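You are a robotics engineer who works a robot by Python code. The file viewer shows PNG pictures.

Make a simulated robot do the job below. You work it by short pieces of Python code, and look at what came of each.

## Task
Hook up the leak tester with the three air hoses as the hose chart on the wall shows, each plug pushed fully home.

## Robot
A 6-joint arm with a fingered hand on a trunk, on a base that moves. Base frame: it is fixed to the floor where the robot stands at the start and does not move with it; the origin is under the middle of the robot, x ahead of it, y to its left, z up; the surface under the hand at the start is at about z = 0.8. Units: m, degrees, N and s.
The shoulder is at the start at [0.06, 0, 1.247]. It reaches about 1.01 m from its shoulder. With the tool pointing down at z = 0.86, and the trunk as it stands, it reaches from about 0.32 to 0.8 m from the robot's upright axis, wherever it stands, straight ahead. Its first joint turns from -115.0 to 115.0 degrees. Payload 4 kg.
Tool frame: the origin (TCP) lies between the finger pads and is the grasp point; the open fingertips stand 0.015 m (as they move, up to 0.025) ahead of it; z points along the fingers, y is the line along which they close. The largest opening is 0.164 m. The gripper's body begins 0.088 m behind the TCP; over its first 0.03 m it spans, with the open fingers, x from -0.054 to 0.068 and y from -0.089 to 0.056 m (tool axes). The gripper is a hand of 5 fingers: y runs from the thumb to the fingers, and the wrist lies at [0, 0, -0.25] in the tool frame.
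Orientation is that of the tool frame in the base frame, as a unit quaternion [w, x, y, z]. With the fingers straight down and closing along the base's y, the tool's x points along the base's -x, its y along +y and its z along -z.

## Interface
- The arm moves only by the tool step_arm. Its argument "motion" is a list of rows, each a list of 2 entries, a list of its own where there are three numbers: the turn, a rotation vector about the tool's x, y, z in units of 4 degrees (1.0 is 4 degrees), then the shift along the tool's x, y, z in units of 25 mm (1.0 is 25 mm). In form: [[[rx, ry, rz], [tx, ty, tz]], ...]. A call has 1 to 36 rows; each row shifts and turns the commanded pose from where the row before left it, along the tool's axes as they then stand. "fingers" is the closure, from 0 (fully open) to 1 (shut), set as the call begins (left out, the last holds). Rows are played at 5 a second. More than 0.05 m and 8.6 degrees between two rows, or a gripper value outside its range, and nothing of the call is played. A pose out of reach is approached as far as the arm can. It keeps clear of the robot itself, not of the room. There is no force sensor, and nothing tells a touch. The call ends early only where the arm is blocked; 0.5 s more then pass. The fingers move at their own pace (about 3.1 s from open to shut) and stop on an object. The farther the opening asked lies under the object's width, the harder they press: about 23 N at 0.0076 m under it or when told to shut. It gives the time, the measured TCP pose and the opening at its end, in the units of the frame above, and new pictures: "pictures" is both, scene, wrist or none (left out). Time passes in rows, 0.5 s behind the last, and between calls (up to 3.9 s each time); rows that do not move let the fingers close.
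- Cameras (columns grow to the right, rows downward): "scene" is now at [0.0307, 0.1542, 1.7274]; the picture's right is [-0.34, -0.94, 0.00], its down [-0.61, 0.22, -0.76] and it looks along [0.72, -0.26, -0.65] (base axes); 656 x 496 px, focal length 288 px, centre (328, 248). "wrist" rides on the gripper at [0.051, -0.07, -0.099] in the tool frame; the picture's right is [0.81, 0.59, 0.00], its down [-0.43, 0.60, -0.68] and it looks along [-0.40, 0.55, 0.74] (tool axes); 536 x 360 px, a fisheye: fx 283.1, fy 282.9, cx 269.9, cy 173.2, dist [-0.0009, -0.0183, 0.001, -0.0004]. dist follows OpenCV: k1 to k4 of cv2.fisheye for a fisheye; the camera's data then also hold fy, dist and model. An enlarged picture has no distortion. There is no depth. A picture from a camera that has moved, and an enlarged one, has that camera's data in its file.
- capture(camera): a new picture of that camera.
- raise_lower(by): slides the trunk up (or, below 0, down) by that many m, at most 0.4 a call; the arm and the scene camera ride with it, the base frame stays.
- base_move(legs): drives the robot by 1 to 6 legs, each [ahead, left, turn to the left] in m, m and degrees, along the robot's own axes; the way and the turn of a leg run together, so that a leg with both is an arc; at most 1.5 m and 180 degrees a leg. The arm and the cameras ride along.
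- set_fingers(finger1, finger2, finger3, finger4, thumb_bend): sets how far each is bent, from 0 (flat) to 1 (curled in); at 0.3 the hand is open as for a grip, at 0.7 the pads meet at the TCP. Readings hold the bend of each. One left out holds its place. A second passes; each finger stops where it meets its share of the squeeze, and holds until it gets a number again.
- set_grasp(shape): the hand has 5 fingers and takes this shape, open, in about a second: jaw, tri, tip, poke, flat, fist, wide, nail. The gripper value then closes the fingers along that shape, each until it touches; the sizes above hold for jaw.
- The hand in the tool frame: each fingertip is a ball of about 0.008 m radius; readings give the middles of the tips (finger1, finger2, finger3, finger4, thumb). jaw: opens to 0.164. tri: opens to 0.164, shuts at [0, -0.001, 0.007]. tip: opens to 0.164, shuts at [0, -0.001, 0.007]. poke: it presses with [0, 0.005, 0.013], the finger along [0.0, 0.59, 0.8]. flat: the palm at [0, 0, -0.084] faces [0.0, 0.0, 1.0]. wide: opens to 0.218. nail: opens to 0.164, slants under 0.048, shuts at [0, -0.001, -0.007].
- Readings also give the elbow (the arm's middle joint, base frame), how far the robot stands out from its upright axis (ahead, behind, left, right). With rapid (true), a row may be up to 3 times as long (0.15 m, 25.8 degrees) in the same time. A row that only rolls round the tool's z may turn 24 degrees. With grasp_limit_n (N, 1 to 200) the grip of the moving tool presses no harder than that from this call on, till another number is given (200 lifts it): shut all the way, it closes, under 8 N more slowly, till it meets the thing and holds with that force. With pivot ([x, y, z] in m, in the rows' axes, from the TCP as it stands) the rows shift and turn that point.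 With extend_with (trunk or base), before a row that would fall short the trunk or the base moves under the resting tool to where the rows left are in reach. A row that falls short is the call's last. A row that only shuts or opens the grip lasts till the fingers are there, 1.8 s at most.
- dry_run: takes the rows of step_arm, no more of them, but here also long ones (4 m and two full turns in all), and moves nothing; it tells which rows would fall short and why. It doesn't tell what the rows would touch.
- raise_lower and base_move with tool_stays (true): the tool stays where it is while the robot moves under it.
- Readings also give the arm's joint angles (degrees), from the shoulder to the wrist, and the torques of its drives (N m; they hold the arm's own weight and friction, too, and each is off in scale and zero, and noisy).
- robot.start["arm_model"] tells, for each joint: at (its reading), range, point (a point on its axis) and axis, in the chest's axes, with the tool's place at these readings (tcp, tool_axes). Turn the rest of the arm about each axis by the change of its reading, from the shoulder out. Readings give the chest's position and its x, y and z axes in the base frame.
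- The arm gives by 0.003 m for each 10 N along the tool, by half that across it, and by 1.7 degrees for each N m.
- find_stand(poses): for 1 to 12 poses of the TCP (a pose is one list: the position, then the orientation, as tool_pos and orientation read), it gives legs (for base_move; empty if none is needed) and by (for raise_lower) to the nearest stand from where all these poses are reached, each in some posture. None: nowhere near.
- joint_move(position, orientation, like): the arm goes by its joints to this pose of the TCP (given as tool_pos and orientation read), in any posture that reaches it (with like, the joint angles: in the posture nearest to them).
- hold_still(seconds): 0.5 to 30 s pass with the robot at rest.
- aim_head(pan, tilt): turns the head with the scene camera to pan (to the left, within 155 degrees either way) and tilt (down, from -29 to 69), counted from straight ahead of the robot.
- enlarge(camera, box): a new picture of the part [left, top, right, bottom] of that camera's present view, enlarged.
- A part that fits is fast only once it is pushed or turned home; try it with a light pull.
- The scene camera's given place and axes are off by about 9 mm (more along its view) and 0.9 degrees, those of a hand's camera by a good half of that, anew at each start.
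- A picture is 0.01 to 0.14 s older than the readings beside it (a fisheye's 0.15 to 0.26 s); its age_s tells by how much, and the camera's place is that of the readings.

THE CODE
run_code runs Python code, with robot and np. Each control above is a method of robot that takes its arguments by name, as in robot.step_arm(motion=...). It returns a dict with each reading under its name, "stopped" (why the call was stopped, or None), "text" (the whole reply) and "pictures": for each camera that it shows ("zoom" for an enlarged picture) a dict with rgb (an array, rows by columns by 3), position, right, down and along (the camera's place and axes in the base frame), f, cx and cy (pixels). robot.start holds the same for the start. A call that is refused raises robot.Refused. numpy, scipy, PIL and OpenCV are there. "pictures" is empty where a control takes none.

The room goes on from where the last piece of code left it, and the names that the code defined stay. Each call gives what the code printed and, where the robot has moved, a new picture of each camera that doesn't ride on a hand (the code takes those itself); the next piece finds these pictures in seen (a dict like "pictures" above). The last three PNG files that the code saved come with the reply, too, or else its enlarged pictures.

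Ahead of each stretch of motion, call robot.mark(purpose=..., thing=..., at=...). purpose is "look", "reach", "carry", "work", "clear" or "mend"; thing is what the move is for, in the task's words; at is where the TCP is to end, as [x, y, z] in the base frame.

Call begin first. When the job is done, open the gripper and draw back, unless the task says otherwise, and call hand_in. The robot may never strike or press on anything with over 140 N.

Request:
begin()

```text
The code runs in /workdir/runs/start0.
time: 0.0
tool_pos: [0.518, -0.0393, 1.1603]
orientation: [-0.001, 0.0, 1.0, 0.0]
gripper_width: 0.164
shape: jaw
bend: [0.3, 0.3, 0.3, 0.3, 0.3]
fingertips: [[0.0847, -0.0281, 0.0067], [0.0533, 0.0736, 0.0072], [-0.0526, 0.073, 0.0069], [-0.0846, -0.0283, 0.0075], [0.0005, -0.0898, 0.0074]]
joint angles: [5.0, 8.9, 0.0, 112.6, 0.0, 58.6, -95.0]
joint torques: [1.22, -14.91, 2.04, -10.22, 0.1, 0.17, -0.26]
elbow: [0.1527, -0.0071, 1.5885]
trunk travel left (down, up): [-0.775, 0.215]
robot x, y, heading: [-0.0009, -0.0022, 0.3]
stands out: [0.614, 0.308, 0.308, 0.308]
chest position: [0.0015, 0.0011, 1.2479]
chest axes: [[1.0, 0.0, -0.0011], [0.0, 1.0, -0.0007], [0.0011, 0.0007, 1.0]]
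head pan, tilt: [-20.1, 40.3]
at 0 s; pictures: scene
```

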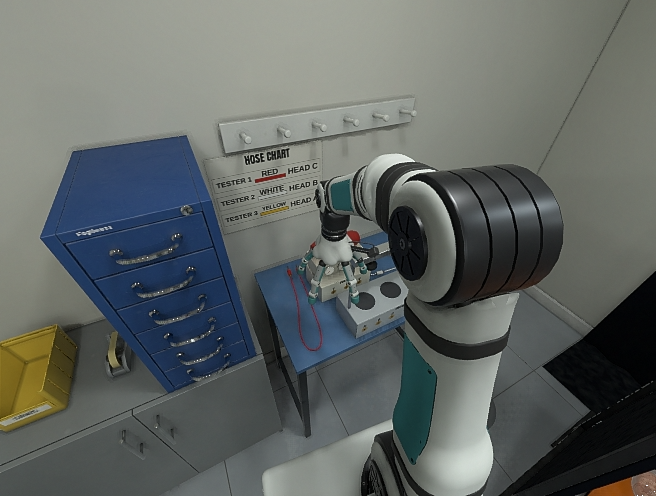

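```python
import json
from PIL import Image
print({k:v for k,v in robot.start.items() if k not in('pictures','text')})
def save(p,name,scale=1):
    im=Image.fromarray(np.asarray(p['rgb']).astype(np.uint8))
    if scale!=1: im=im.resize((int(im.width*scale),int(im.height*scale)),Image.LANCZOS)
    im.save(name)
def meta(p): return {k:v for k,v in p.items() if k!='rgb'}
z=robot.enlarge(camera='scene',box=[200,130,340,240]); save(z['pictures']['zoom'],'a.png'); print(meta(z['pictures']['zoom']))
z=robot.enlarge(camera='scene',box=[250,220,430,380]); save(z['pictures']['zoom'],'b.png'); Z0=z['pictures']['zoom']
w=robot.capture(camera='wrist'); save(w['pictures']['wrist'],'c.png',2); print(meta(w['pictures']['wrist'])); W0=w['pictures']['wrist']
```

```text
{'stopped': None, 'time': 0.0, 'tool_pos': [0.518, -0.0393, 1.1603], 'orientation': [-0.001, 0.0, 1.0, 0.0], 'gripper_width': 0.164, 'shape': 'jaw', 'bend': [0.3, 0.3, 0.3, 0.3, 0.3], 'fingertips': [[0.0847, -0.0281, 0.0067], [0.0533, 0.0736, 0.0072], [-0.0526, 0.073, 0.0069], [-0.0846, -0.0283, 0.0075], [0.0005, -0.0898, 0.0074]], 'joint angles': [5.0, 8.9, 0.0, 112.6, 0.0, 58.6, -95.0], 'joint torques': [1.22, -14.91, 2.04, -10.22, 0.1, 0.17, -0.26], 'elbow': [0.1527, -0.0071, 1.5885], 'trunk travel left (down, up)': [-0.775, 0.215], 'robot x, y, heading': [-0.0009, -0.0022, 0.3], 'stands out': [0.614, 0.308, 0.308, 0.308], 'chest position': [0.0015, 0.0011, 1.2479], 'chest axes': [[1.0, 0.0, -0.0011], [0.0, 1.0, -0.0007], [0.0011, 0.0007, 1.0]], 'head pan, tilt': [-20.1, 40.3], 'arm_model': {'at': [5.04, 8.89, 0.0, 112.55, -0.01, 58.56, -95.03], 'range': [[-112.0, 112.0], [-18.0, 155.0], [0.0, 0.0], [2.0, 147.0], [-164.0, 164.0], [-81.0, 81.0], [-172.0, 172.0]], 'point': [[0.0588, -0.0008, -0.0996], [0.0587, -0.0009,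 0.0004], [0.0748, -0.0024, 0.105], [0.151, -0.0093, 0.343], [0.2812, -0.0207, 0.3089], [0.5149, -0.0412, 0.1657], [0.515, -0.0412, 0.0957]], 'axis': [[0.0011, 0.0007, -1.0], [0.0878, 0.9961, 0.0008], [0.0, 0.0, 0.0], [0.0878, 0.9961, 0.0008], [0.8504, -0.0745, -0.5208], [0.0877, 0.9961, 0.0007], [0.001, 0.0006, -1.0]], 'slides': [False, False, False, False, False, False, False], 'tcp': [0.5152, -0.0411, -0.0843], 'tool_axes': [[-1.0, 0.0, -0.001], [0.0, 1.0, 0.0006], [0.001, 0.0006, -1.0]]}}
{'position': array([0.0307, 0.1542, 1.7274]), 'right': array([-0.3432, -0.9393,  0.001 ]), 'down': array([-0.6084,  0.2214, -0.7621]), 'along': array([ 0.7156, -0.2622, -0.6474]), 'f': 1296.1, 'cx': 589.5, 'cy': 532.1, 'age_s': 0.091}
{'position': array([ 0.4664, -0.1095,  1.2589]), 'right': array([-0.8084,  0.5887, -0.0014]), 'down': array([0.4333, 0.5965, 0.6756]), 'along': array([ 0.3986,  0.5456, -0.7372]), 'f': 283.1, 'cx': 269.9, 'cy': 173.2, 'fy': 282.9, 'dist': array([-0.0009, -0.0183,  0.001 , -0.0004]), 'model': 'fisheye', 'age_s': 0.235}
at 0 s; pictures: a.png, b.png, c.png
```

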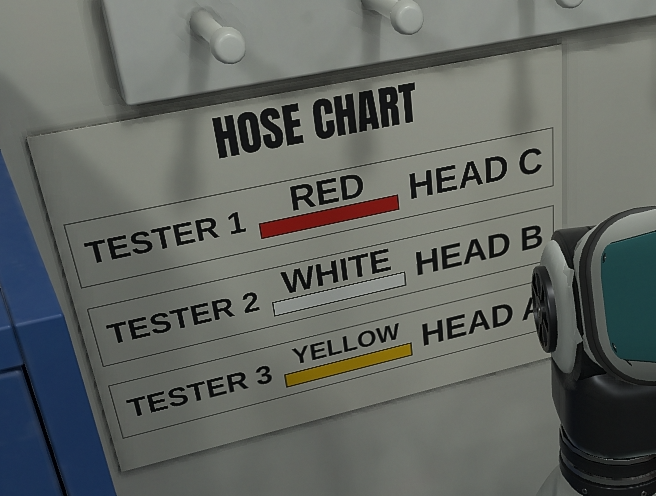

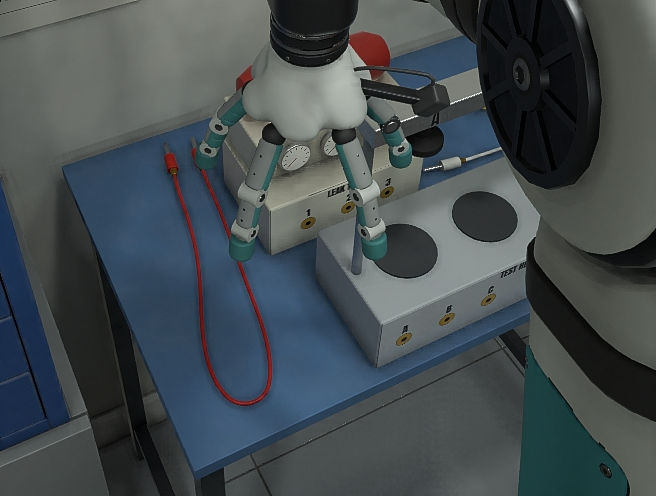

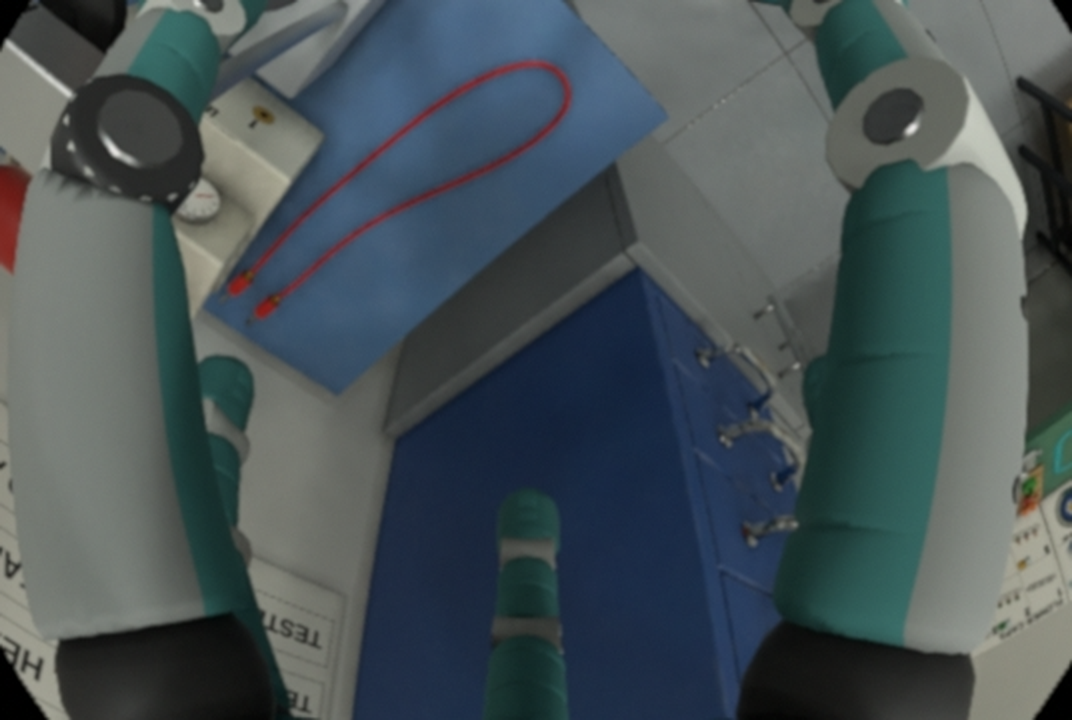

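```python
import cv2
from scipy.spatial.transform import Rotation as Rot
np.set_printoptions(precision=4,suppress=True)
def ray(p,u,v):
    if p.get('model')=='fisheye':
        K=np.array([[p['f'],0,p['cx']],[0,p['fy'],p['cy']],[0,0,1.]])
        x,y=cv2.fisheye.undistortPoints(np.array([[[u,v]]],float),K,np.array(p['dist'],float)).ravel()
    else:
        x=(u-p['cx'])/p['f'];y=(v-p['cy'])/p['f']
    d=np.array(p['along'])+x*np.array(p['right'])+y*np.array(p['down'])
    return np.array(p['position']),d/np.linalg.norm(d)
def onz(p,u,v,z):
    o,d=ray(p,u,v); return o+d*(z-o[2])/d[2]
def proj(p,X):
    X=np.array(X)-p['position']; c=np.array([X@p['right'],X@p['down'],X@p['along']])
    if p.get('model')=='fisheye':
        r=np.hypot(c[0],c[1]); th=np.arctan2(r,c[2]); k=p['dist']
        td=th*(1+k[0]*th**2+k[1]*th**4+k[2]*th**6+k[3]*th**8)
        return np.array([p['cx']+p['f']*td*c[0]/r,p['cy']+p['fy']*td*c[1]/r])
    return np.array([p['cx']+p['f']*c[0]/c[2],p['cy']+p['f']*c[1]/c[2]])
def tri(*obs):
    A=np.zeros((3,3));b=np.zeros(3);R=[]
    for p,u,v in obs:
        o,d=ray(p,u,v);M=np.eye(3)-np.outer(d,d);A+=M;b+=M@o;R.append((o,M))
    X=np.linalg.solve(A,b);return X,[round(float(np.linalg.norm(M@(X-o))),4) for o,M in R]
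for n,(u,v) in dict(tFL=(196,472),tBL=(62,166),tF=(525,313),redA=(171,163),redB=(198,153),loop=(243,404),testerFLbot=(272,255),headFLbot=(378,367),headBLbot=(317,280),white=(452,163)).items():
    print(n,onz(Z0,u,v,0.8))
print(tri((Z0,171,163),(W0,265/2,308/2)),tri((Z0,196,472),(W0,668/2,117/2)),tri((Z0,62,166),(W0,338/2,395/2)),tri((Z0,308,222),(W0,262/2,116/2)))
z=robot.enlarge(camera='scene',box=[275,245,345,300]); save(z['pictures']['zoom'],'a.png');Z1=z['pictures']['zoom']
z=robot.enlarge(camera='scene',box=[320,255,420,345]); save(z['pictures']['zoom'],'b.png');Z2=z['pictures']['zoom']
z=robot.enlarge(camera='wrist',box=[70,20,190,180]); save(z['pictures']['zoom'],'c.png');Z3=z['pictures']['zoom']
```

```text
tFL [0.495 0.091 0.8  ]
tBL [1.0025 0.1525 0.8   ]
tF [ 0.5503 -0.3454  0.8   ]
redA [0.9542 0.002  0.8   ]
redB [ 0.9608 -0.0406  0.8   ]
loop [0.553  0.0199 0.8   ]
testerFLbot [ 0.7433 -0.0809  0.8   ]
headFLbot [ 0.5438 -0.1433  0.8   ]
headBLbot [ 0.6853 -0.1218  0.8   ]
white [ 0.8137 -0.3837  0.8   ]
(array([0.9435, 0.0029, 0.7986]), [0.0086, 0.0086]) (array([0.4789, 0.0843, 0.8134]), [0.0114, 0.0114]) (array([0.9875, 0.1531, 0.7983]), [0.0116, 0.0116]) (array([ 0.7295, -0.1335,  0.85  ]), [0.0097, 0.0097])
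at 0 s; pictures: a.png, b.png, c.png
```

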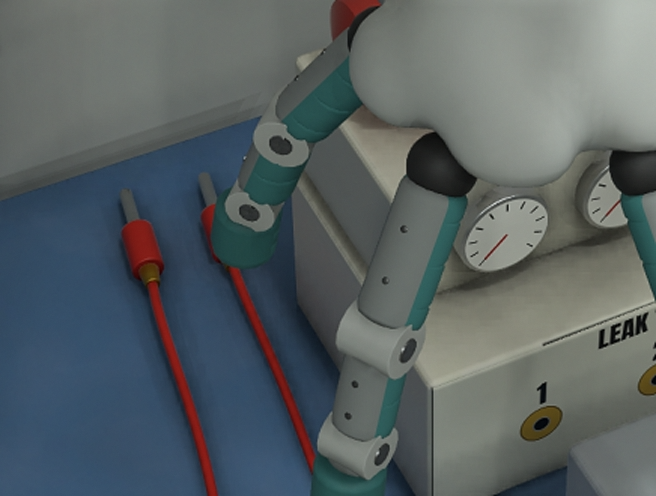

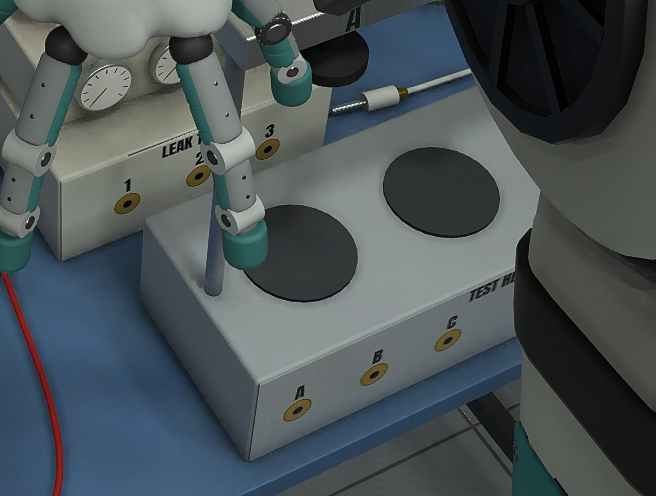

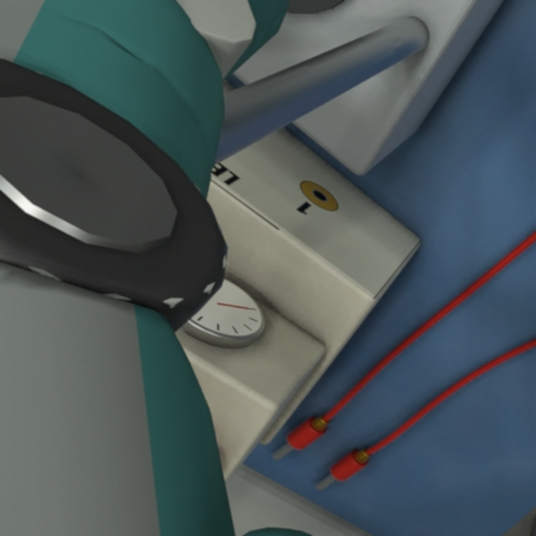

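```python
S0=robot.capture(camera='scene')['pictures']['scene']
print(tri((Z0,272,255),(Z3,419,240)),tri((Z0,317,280),(Z3,366,175)),tri((Z2,213,292),(Z3,415,37)),tri((Z1,541,423),(Z3,319,195)),tri((Z1,433,388),(Z3,373,298)))
robot.mark(purpose='look',thing='room and table at the right',at=[0.518,-0.039,1.16])
r=robot.aim_head(pan=-75,tilt=50); S1=r['pictures']['scene']; print(meta(S1)); save(S1,'a.png',1.5)
```

```text
(array([ 0.7215, -0.0812,  0.8148]), [0.0098, 0.0098]) (array([ 0.7429, -0.1389,  0.7311]), [0.0086, 0.0086]) (array([ 0.5954, -0.1405,  0.9115]), [0.0081, 0.0081]) (array([ 0.7275, -0.1333,  0.8504]), [0.0099, 0.0099]) (array([ 0.728 , -0.0814,  0.8914]), [0.0091, 0.0091])
{'position': array([-0.0359,  0.1043,  1.7124]), 'right': array([-0.9653, -0.2612,  0.0012]), 'down': array([-0.2006,  0.7385, -0.6438]), 'along': array([ 0.1673, -0.6217, -0.7652]), 'f': 287.5, 'cx': 328.0, 'cy': 248.0, 'age_s': 0.098}
at 2 s; pictures: scene, a.png
```

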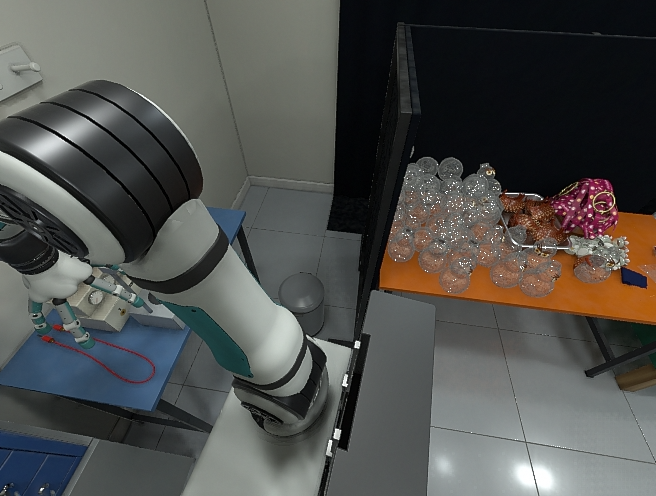

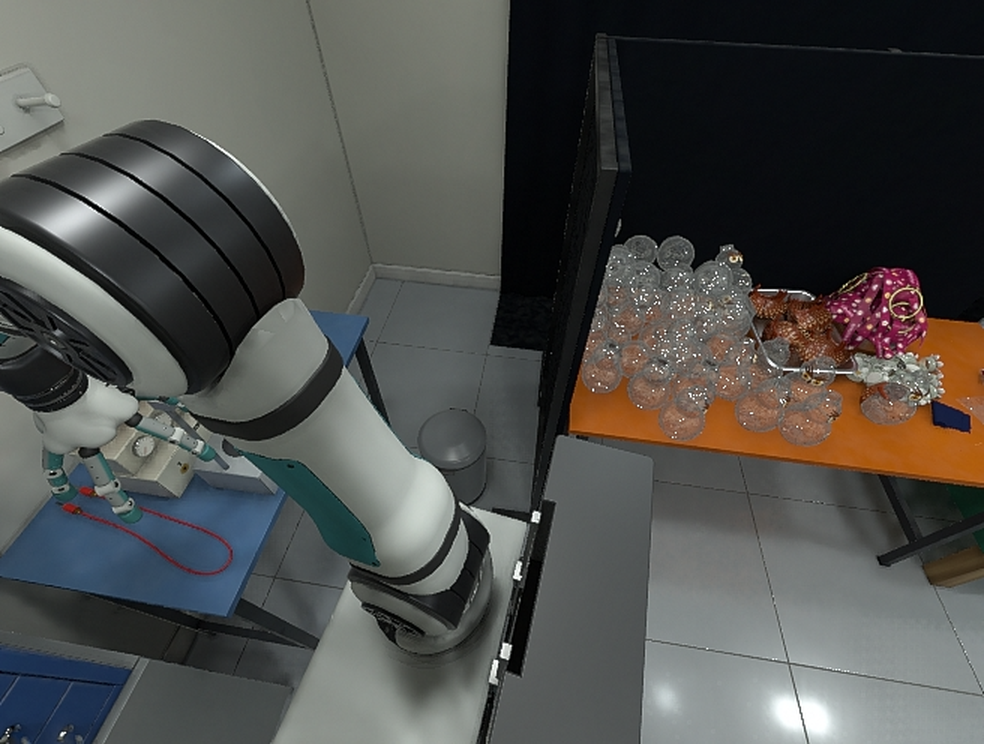

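```python
for n,(u,v,zz) in dict(tableFR=(246,210,0.8),legFR=(260,284,0.0),binTop=(302,291,0.3),binBot=(303,336,0),orangeFL=(380,288,0.75),orangeFL2=(380,288,0.9),partTop=(410,112,1.5),partTop2=(410,112,1.4),partTopb=(405,25,1.5),partfloor=(355,338,0),tFL=(155,408,0.8),corner=(248,185,0)).items():
    print(n,onz(S1,u,v,zz))
print(tri((S1,155,408),(Z0,196,472)))
print(tri((S1,47,339),(Z0,171,163)))
print(tri((S1,120,331),(Z0,272,255)))
z=robot.enlarge(camera='scene',box=[40,250,200,370]); save(z['pictures']['zoom'],'a.png');Z4=z['pictures']['zoom']
z=robot.enlarge(camera='scene',box=[240,180,480,420]); save(z['pictures']['zoom'],'b.png')
```

```text
tableFR [ 0.5932 -0.7603  0.8   ]
legFR [ 0.7139 -0.8418  0.    ]
binTop [ 0.3323 -0.6951  0.3   ]
binBot [ 0.3019 -0.5593  0.    ]
orangeFL [-0.0755 -0.5333  0.75  ]
orangeFL2 [-0.0694 -0.434   0.9   ]
partTop [-0.042  -0.3781  1.5   ]
partTop2 [-0.0448 -0.6053  1.4   ]
partTopb [ 0.0156 -0.9072  1.5   ]
partfloor [-0.0114 -0.631   0.    ]
tFL [0.4807 0.0609 0.8   ]
corner [ 1.28  -1.845 -0.   ]
(array([0.6831, 0.0547, 0.4338]), [0.012, 0.012])
(array([ 1.1751, -0.0417,  0.5845]), [0.0089, 0.0089])
(array([ 0.9136, -0.1454,  0.586 ]), [0.0104, 0.0104])
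at 2 s; pictures: a.png, b.png
```

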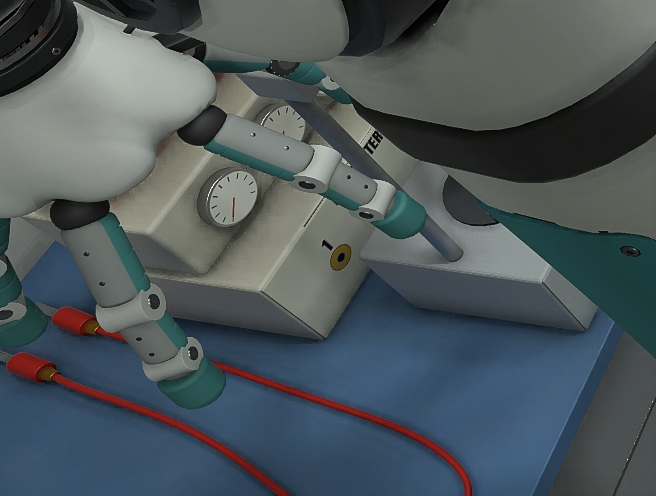

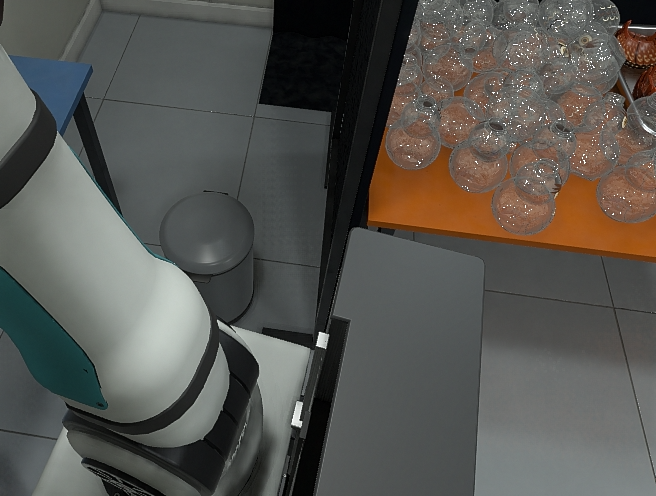

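```python
print('head BL top',tri((Z2,146,218),(Z3,366,175)))
print('red tips',tri((Z1,126,190),(Z3,317,488)),tri((Z1,205,174),(Z3,274,458)))
print('red ferr',tri((Z1,153,283),(Z3,369,454)))
def height(p,bot,top,z0=0.8):
    B=onz(p,*bot,z0); o,d=ray(p,*top); t=((B-o)[:2]@d[:2])/(d[:2]@d[:2]); return B,o+t*d
print('head FL',height(Z2,(249,460),(258,385)))
print('head BL',height(Z2,(141,305),(146,218)))
print('tester FL',height(Z2,(62,261),(61,177)))
print('Z4 head FL',height(Z4,(585,331),(543,285)))
print('Z4 head BL',height(Z4,(411,306),(362,257)))
print('Z4 tester FL',height(Z4,(325,339),(261,290)))
for uv in [(127,203),(198,176),(267,149)]: print(onz(Z2,*uv,0.85))
for uv in [(297,410),(374,374),(447,340)]: print(onz(Z2,*uv,0.84))
for uv in [(126,190),(137,225),(147,268),(153,283)]: print(onz(Z1,*uv,0.809))
z=robot.enlarge(camera='scene',box=[100,280,170,340]); save(z['pictures']['zoom'],'a.png')
z=robot.enlarge(camera='wrist',box=[90,0,200,90]); save(z['pictures']['zoom'],'b.png')
```

```text
head BL top (array([ 0.6609, -0.1203,  0.9143]), [0.0095, 0.0095])
red tips (array([0.9851, 0.0012, 0.8006]), [0.0088, 0.0088]) (array([ 0.9864, -0.0404,  0.7981]), [0.0081, 0.0081])
red ferr (array([0.908 , 0.0047, 0.808 ]), [0.0096, 0.0096])
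head FL (array([ 0.5441, -0.1416,  0.8   ]), array([ 0.5439, -0.1418,  0.8841]))
head BL (array([ 0.6857, -0.1203,  0.8   ]), array([ 0.6851, -0.1218,  0.8954]))
tester FL (array([ 0.7431, -0.08  ,  0.8   ]), array([ 0.7429, -0.0804,  0.8921]))
Z4 head FL (array([ 0.5383, -0.1631,  0.8   ]), array([ 0.5384, -0.1629,  0.8826]))
Z4 head BL (array([ 0.6896, -0.1446,  0.8   ]), array([ 0.6887, -0.1472,  0.8812]))
Z4 tester FL (array([ 0.7378, -0.1019,  0.8   ]), array([ 0.7377, -0.1022,  0.8875]))
[ 0.7387 -0.1291  0.85  ]
[ 0.7452 -0.1876  0.85  ]
[ 0.7523 -0.2468  0.85  ]
[ 0.5447 -0.1732  0.84  ]
[ 0.5522 -0.2331  0.84  ]
[ 0.5596 -0.2921  0.84  ]
[0.9889 0.0006 0.809 ]
[0.9624 0.0016 0.809 ]
[0.9314 0.0043 0.809 ]
[0.9204 0.0041 0.809 ]
at 2 s; pictures: a.png, b.png
```

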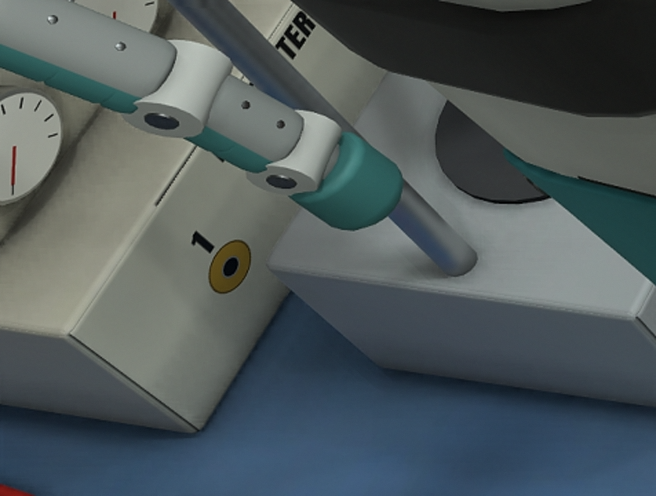

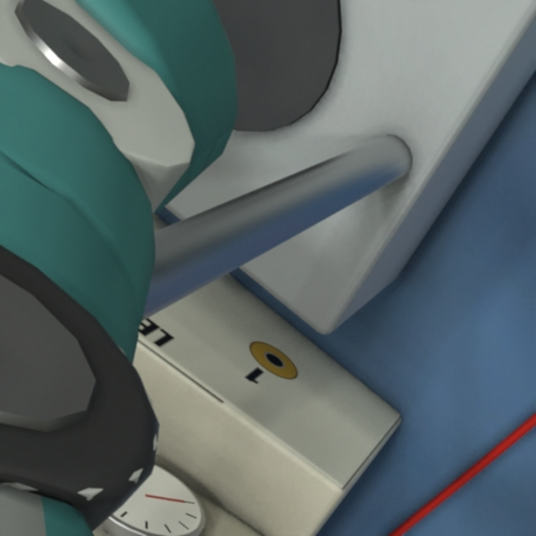

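```python
print('post Z4',height(Z4,(455,257),(297,100),0.883))
print('post Z2',height(Z2,(213,292),(236,60),0.884),height(Z2,(213,292),(238,20),0.884))
print('foot',onz(S1,240+262*240/656*1.0,180+328*240/496,0.0))
z=robot.enlarge(camera='scene',box=[290,300,370,360]); save(z['pictures']['zoom'],'a.png'); Z5=z['pictures']['zoom']
z=robot.enlarge(camera='wrist',box=[0,0,160,140]); save(z['pictures']['zoom'],'b.png'); Z6=z['pictures']['zoom']
print(meta(Z5))
```

```text
post Z4 (array([ 0.6178, -0.1655,  0.883 ]), array([ 0.618 , -0.1648,  1.0951]))
post Z2 (array([ 0.62 , -0.144,  0.884]), array([ 0.6187, -0.1465,  1.0965])) (array([ 0.62 , -0.144,  0.884]), array([ 0.619 , -0.1459,  1.1275]))
foot [ 0.1014 -0.5957  0.    ]
{'position': array([-0.0359,  0.1043,  1.7124]), 'right': array([-0.9653, -0.2612,  0.0012]), 'down': array([-0.2006,  0.7385, -0.6438]), 'along': array([ 0.1673, -0.6217, -0.7652]), 'f': 2357.1, 'cx': 311.6, 'cy': -424.4, 'age_s': 0.098}
at 2 s; pictures: a.png, b.png
```

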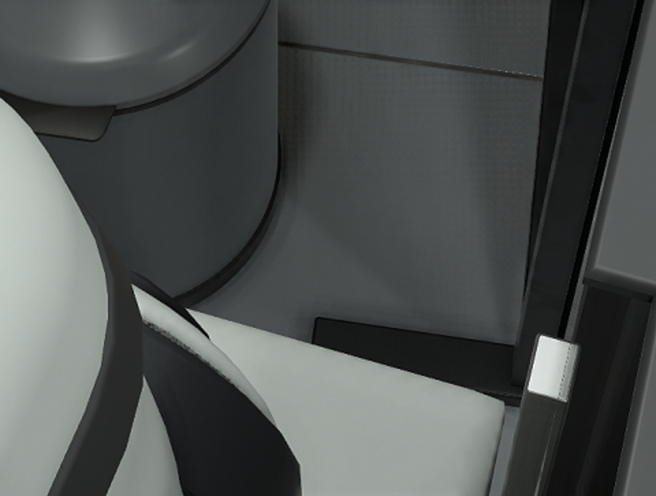

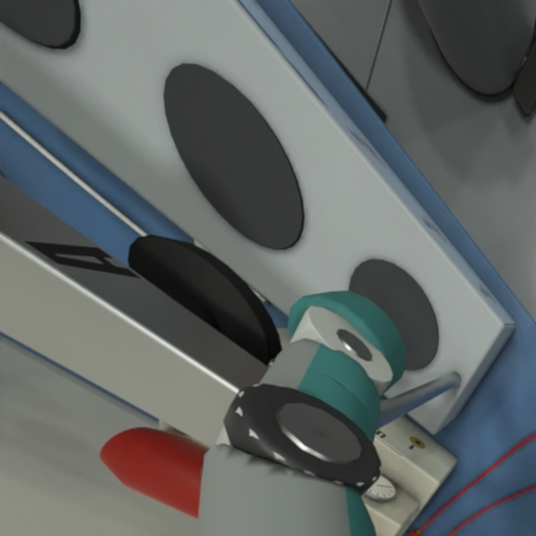

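```python
def show(r,keys=('stopped','time','tool_pos','orientation','gripper_width','joint angles','robot x, y, heading','chest position')):
    print({k:r.get(k) for k in keys})
robot.mark(purpose='look',thing='leak tester, test head and hoses',at=[0.58,-0.40,1.28])
r=robot.raise_lower(by=0.12); show(r)
r=robot.base_move(legs=[[0.17,-0.07,-30]]); show(r)
r=robot.aim_head(pan=5,tilt=55); S2=r['pictures']['scene']; print(meta(S2)); R2=r
W2=robot.capture(camera='wrist')['pictures']['wrist']; save(W2,'c.png',2)
```

```text
{'stopped': None, 'time': 3.7, 'tool_pos': [0.5171, -0.0395, 1.2804], 'orientation': [-0.001, 0.0, 1.0, -0.001], 'gripper_width': 0.164, 'joint angles': [5.0, 8.9, 0.0, 112.5, -0.1, 58.7, -95.0], 'robot x, y, heading': [-0.0009, -0.0022, 0.3], 'chest position': [0.0016, 0.0018, 1.3663]}
{'stopped': None, 'time': 5.4, 'tool_pos': [0.5746, -0.4044, 1.2813], 'orientation': [-0.001, 0.258, 0.966, 0.001], 'gripper_width': 0.164, 'joint angles': [5.1, 8.4, 0.0, 113.0, 0.1, 58.7, -95.1], 'robot x, y, heading': [0.1492, -0.1104, -29.8], 'chest position': [0.1482, -0.1131, 1.3663]}
{'position': array([0.2599, 0.0472, 1.8243]), 'right': array([-0.4213, -0.9069,  0.0006]), 'down': array([-0.743 ,  0.3447, -0.5736]), 'along': array([ 0.52  , -0.2421, -0.8191]), 'f': 287.5, 'cx': 328.0, 'cy': 248.0, 'age_s': 0.08}
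at 7 s; pictures: scene, c.png
```

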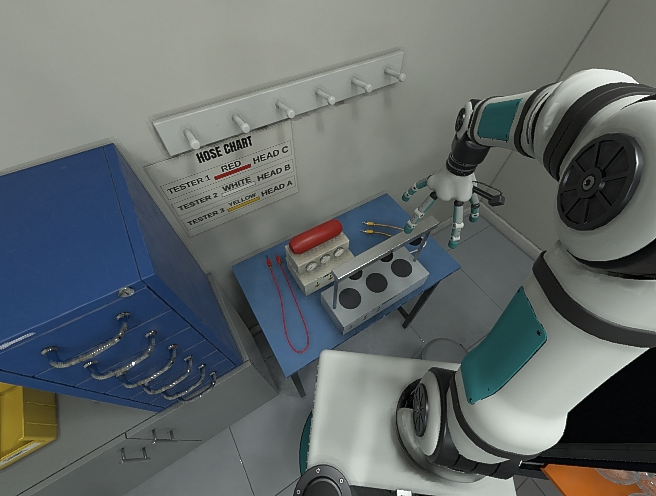

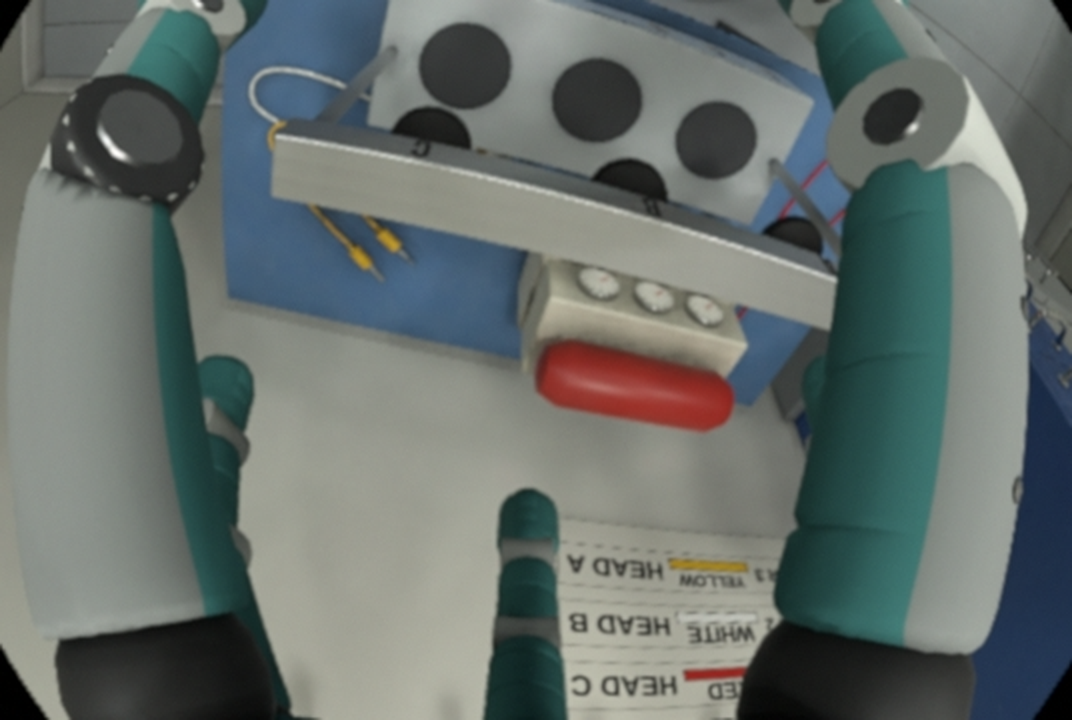

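```python
def zoom(cam,box,name=None,scale=1):
    p=robot.enlarge(camera=cam,box=[int(round(b)) for b in box])['pictures']['zoom']
    if name: save(p,name,scale)
    return p
A1=zoom('scene',[225,185,465,385],'a.png',1.6)
A2=zoom('scene',[280,245,380,340],'b.png',1.6)
A3=zoom('scene',[345,205,455,305],'c.png',1.6)
print(A1['rgb'].shape,A2['rgb'].shape,A3['rgb'].shape)
```

```text
(496, 656, 3) (496, 656, 3) (496, 656, 3)
at 7 s; pictures: a.png, b.png, c.png
```

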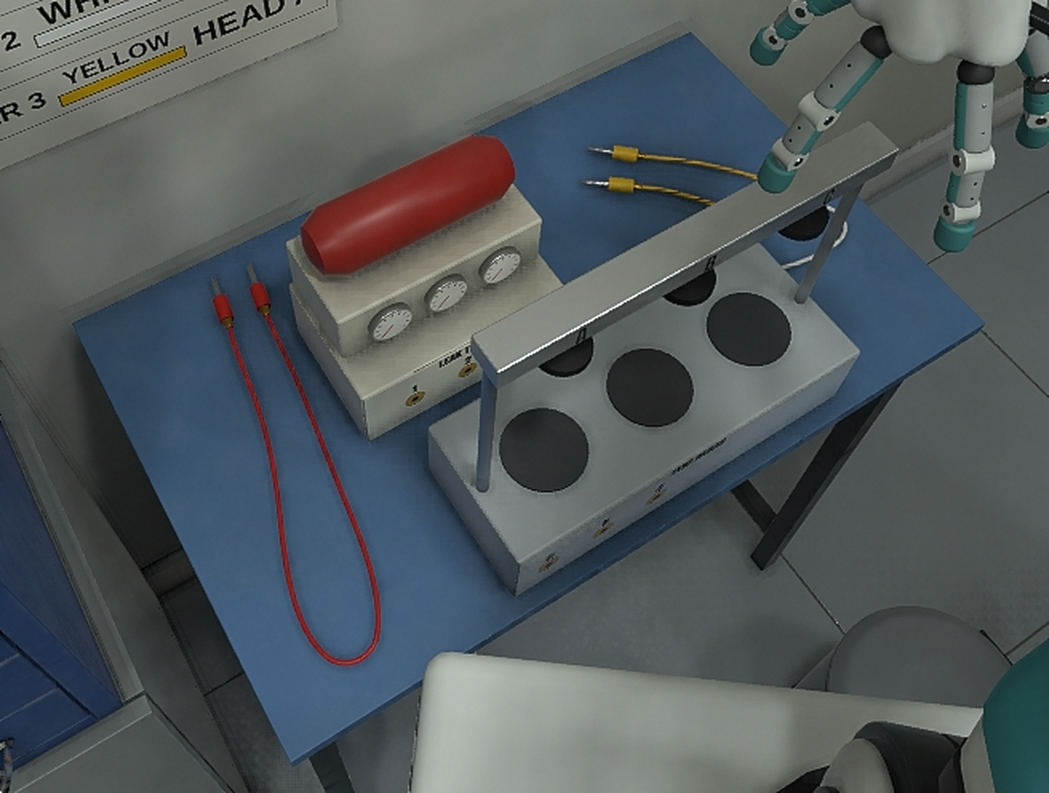

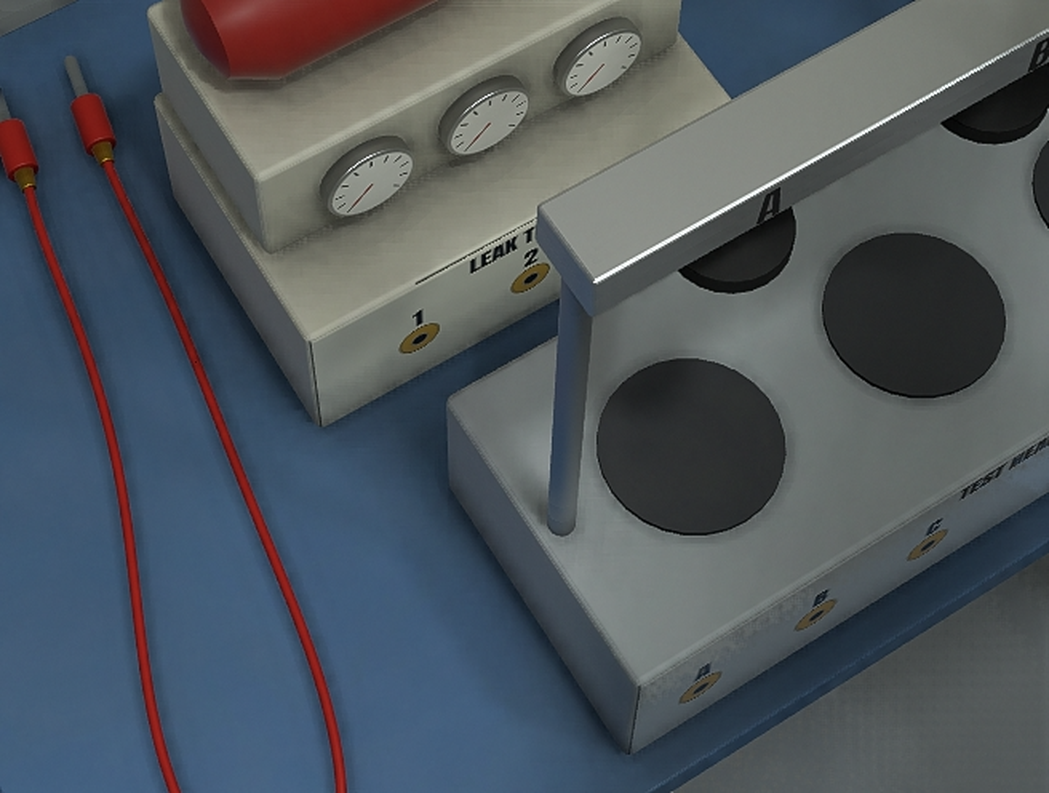

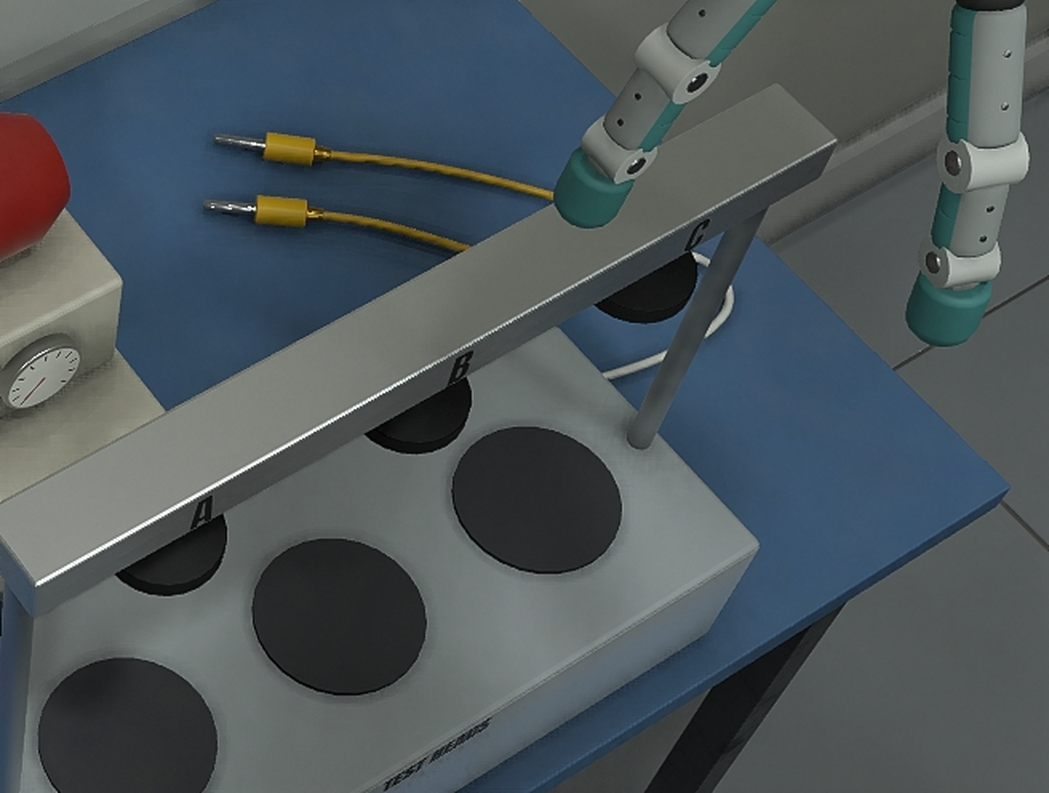

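```python
B1=zoom('wrist',[110,0,270,160],'a.png',1.6)
B2=zoom('wrist',[250,10,430,190],'b.png',1.6)
s=1.6
def P(p,u,v,s=1.6): return (p,(u+.5)/s-.5,(v+.5)/s-.5)
for n,(p,u,v,z) in dict(tFL=(A1,293,763,.8),tBL=(A1,73,324,.8),tBR=(A1,691,32,.8),tFR=(A1,984,322,.8),
   hFLb=(A2,630,754,.8),hBLb=(A2,449,488,.8),teFLb=(A2,322,427,.8),teBLb=(A2,174,195,.8),hFRb=(A3,706,634,.8),
   y1tip=(A3,214,139,.809),y1b0=(A3,265,146,.809),y1b1=(A3,315,152,.809),y1f=(A3,331,155,.809),y2tip=(A3,204,206,.809),y2b0=(A3,257,209,.809),y2b1=(A3,307,213,.809),y2f=(A3,323,215,.809)).items():
    print(n,onz(*P(p,u,v),z))
h=lambda p,a,b,z0=.8: height(p,P(p,*a)[1:],P(p,*b)[1:],z0)
print(h(A2,(630,754),(638,684)),h(A2,(449,488),(448,401)),h(A2,(322,427),(314,341)),h(A3,(706,634),(758,546)),sep='\n')
print('hFLt',tri(P(A2,638,684),(Z2,258,385),(Z4,543,285),(Z6,513,322),(W2,812/2,100/2)))
print('hBLt',tri(P(A2,448,401),(Z2,146,218),(Z4,362,257),(Z3,366,175),(W2,750/2,222/2)))
print('teFLt',tri(P(A2,314,341),(Z1,433,388),(Z4,261,290),(Z3,373,298)))
print('p1',tri(P(A2,419,338),(Z1,541,423),(Z4,341,257),(Z3,319,195)))
print('tBR',tri(P(A1,691,32),(W2,229/2,297/2)))
print('tBL',tri(P(A1,73,324),(W2,750/2,405/2),(Z0,62,166),(W0,338/2,395/2)))
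```

```text
tFL [0.4946 0.0888 0.8   ]
tBL [0.9943 0.15   0.8   ]
tBR [ 1.0917 -0.6657  0.8   ]
tFR [ 0.5939 -0.7183  0.8   ]
hFLb [ 0.5417 -0.142   0.8   ]
hBLb [ 0.6867 -0.1216  0.8   ]
teFLb [ 0.7395 -0.0804  0.8   ]
teBLb [ 0.8869 -0.0617  0.8   ]
hFRb [ 0.588  -0.5232  0.8   ]
y1tip [ 0.9709 -0.45    0.809 ]
y1b0 [ 0.9539 -0.4743  0.809 ]
y1b1 [ 0.9378 -0.4982  0.809 ]
y1f [ 0.932  -0.5055  0.809 ]
y2tip [ 0.9298 -0.4211  0.809 ]
y2b0 [ 0.9153 -0.4473  0.809 ]
y2b1 [ 0.9009 -0.4716  0.809 ]
y2f [ 0.8958 -0.4791  0.809 ]
(array([ 0.5417, -0.142 ,  0.8   ]), array([ 0.542 , -0.1416,  0.886 ]))
(array([ 0.6867, -0.1216,  0.8   ]), array([ 0.6862, -0.1229,  0.8895]))
(array([ 0.7395, -0.0804,  0.8   ]), array([ 0.739 , -0.0823,  0.8854]))
(array([ 0.588 , -0.5232,  0.8   ]), array([ 0.5876, -0.5234,  0.889 ]))
hFLt (array([ 0.5227, -0.1452,  0.9031]), [0.0155, 0.0137, 0.0107, 0.0135, 0.0129])
hBLt (array([ 0.6673, -0.127 ,  0.9034]), [0.0136, 0.0131, 0.0129, 0.008, 0.0141])
teFLt (array([ 0.7259, -0.0852,  0.899 ]), [0.0075, 0.01, 0.0138, 0.011])
p1 (array([ 0.7312, -0.1373,  0.8505]), [0.0093, 0.0104, 0.0144, 0.0115])
tBR (array([ 1.0995, -0.6732,  0.7824]), [0.0055, 0.0055])
tBL (array([0.9772, 0.1506, 0.804 ]), [0.0116, 0.0172, 0.0147, 0.0089])
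at 7 s; pictures: a.png, b.png
```

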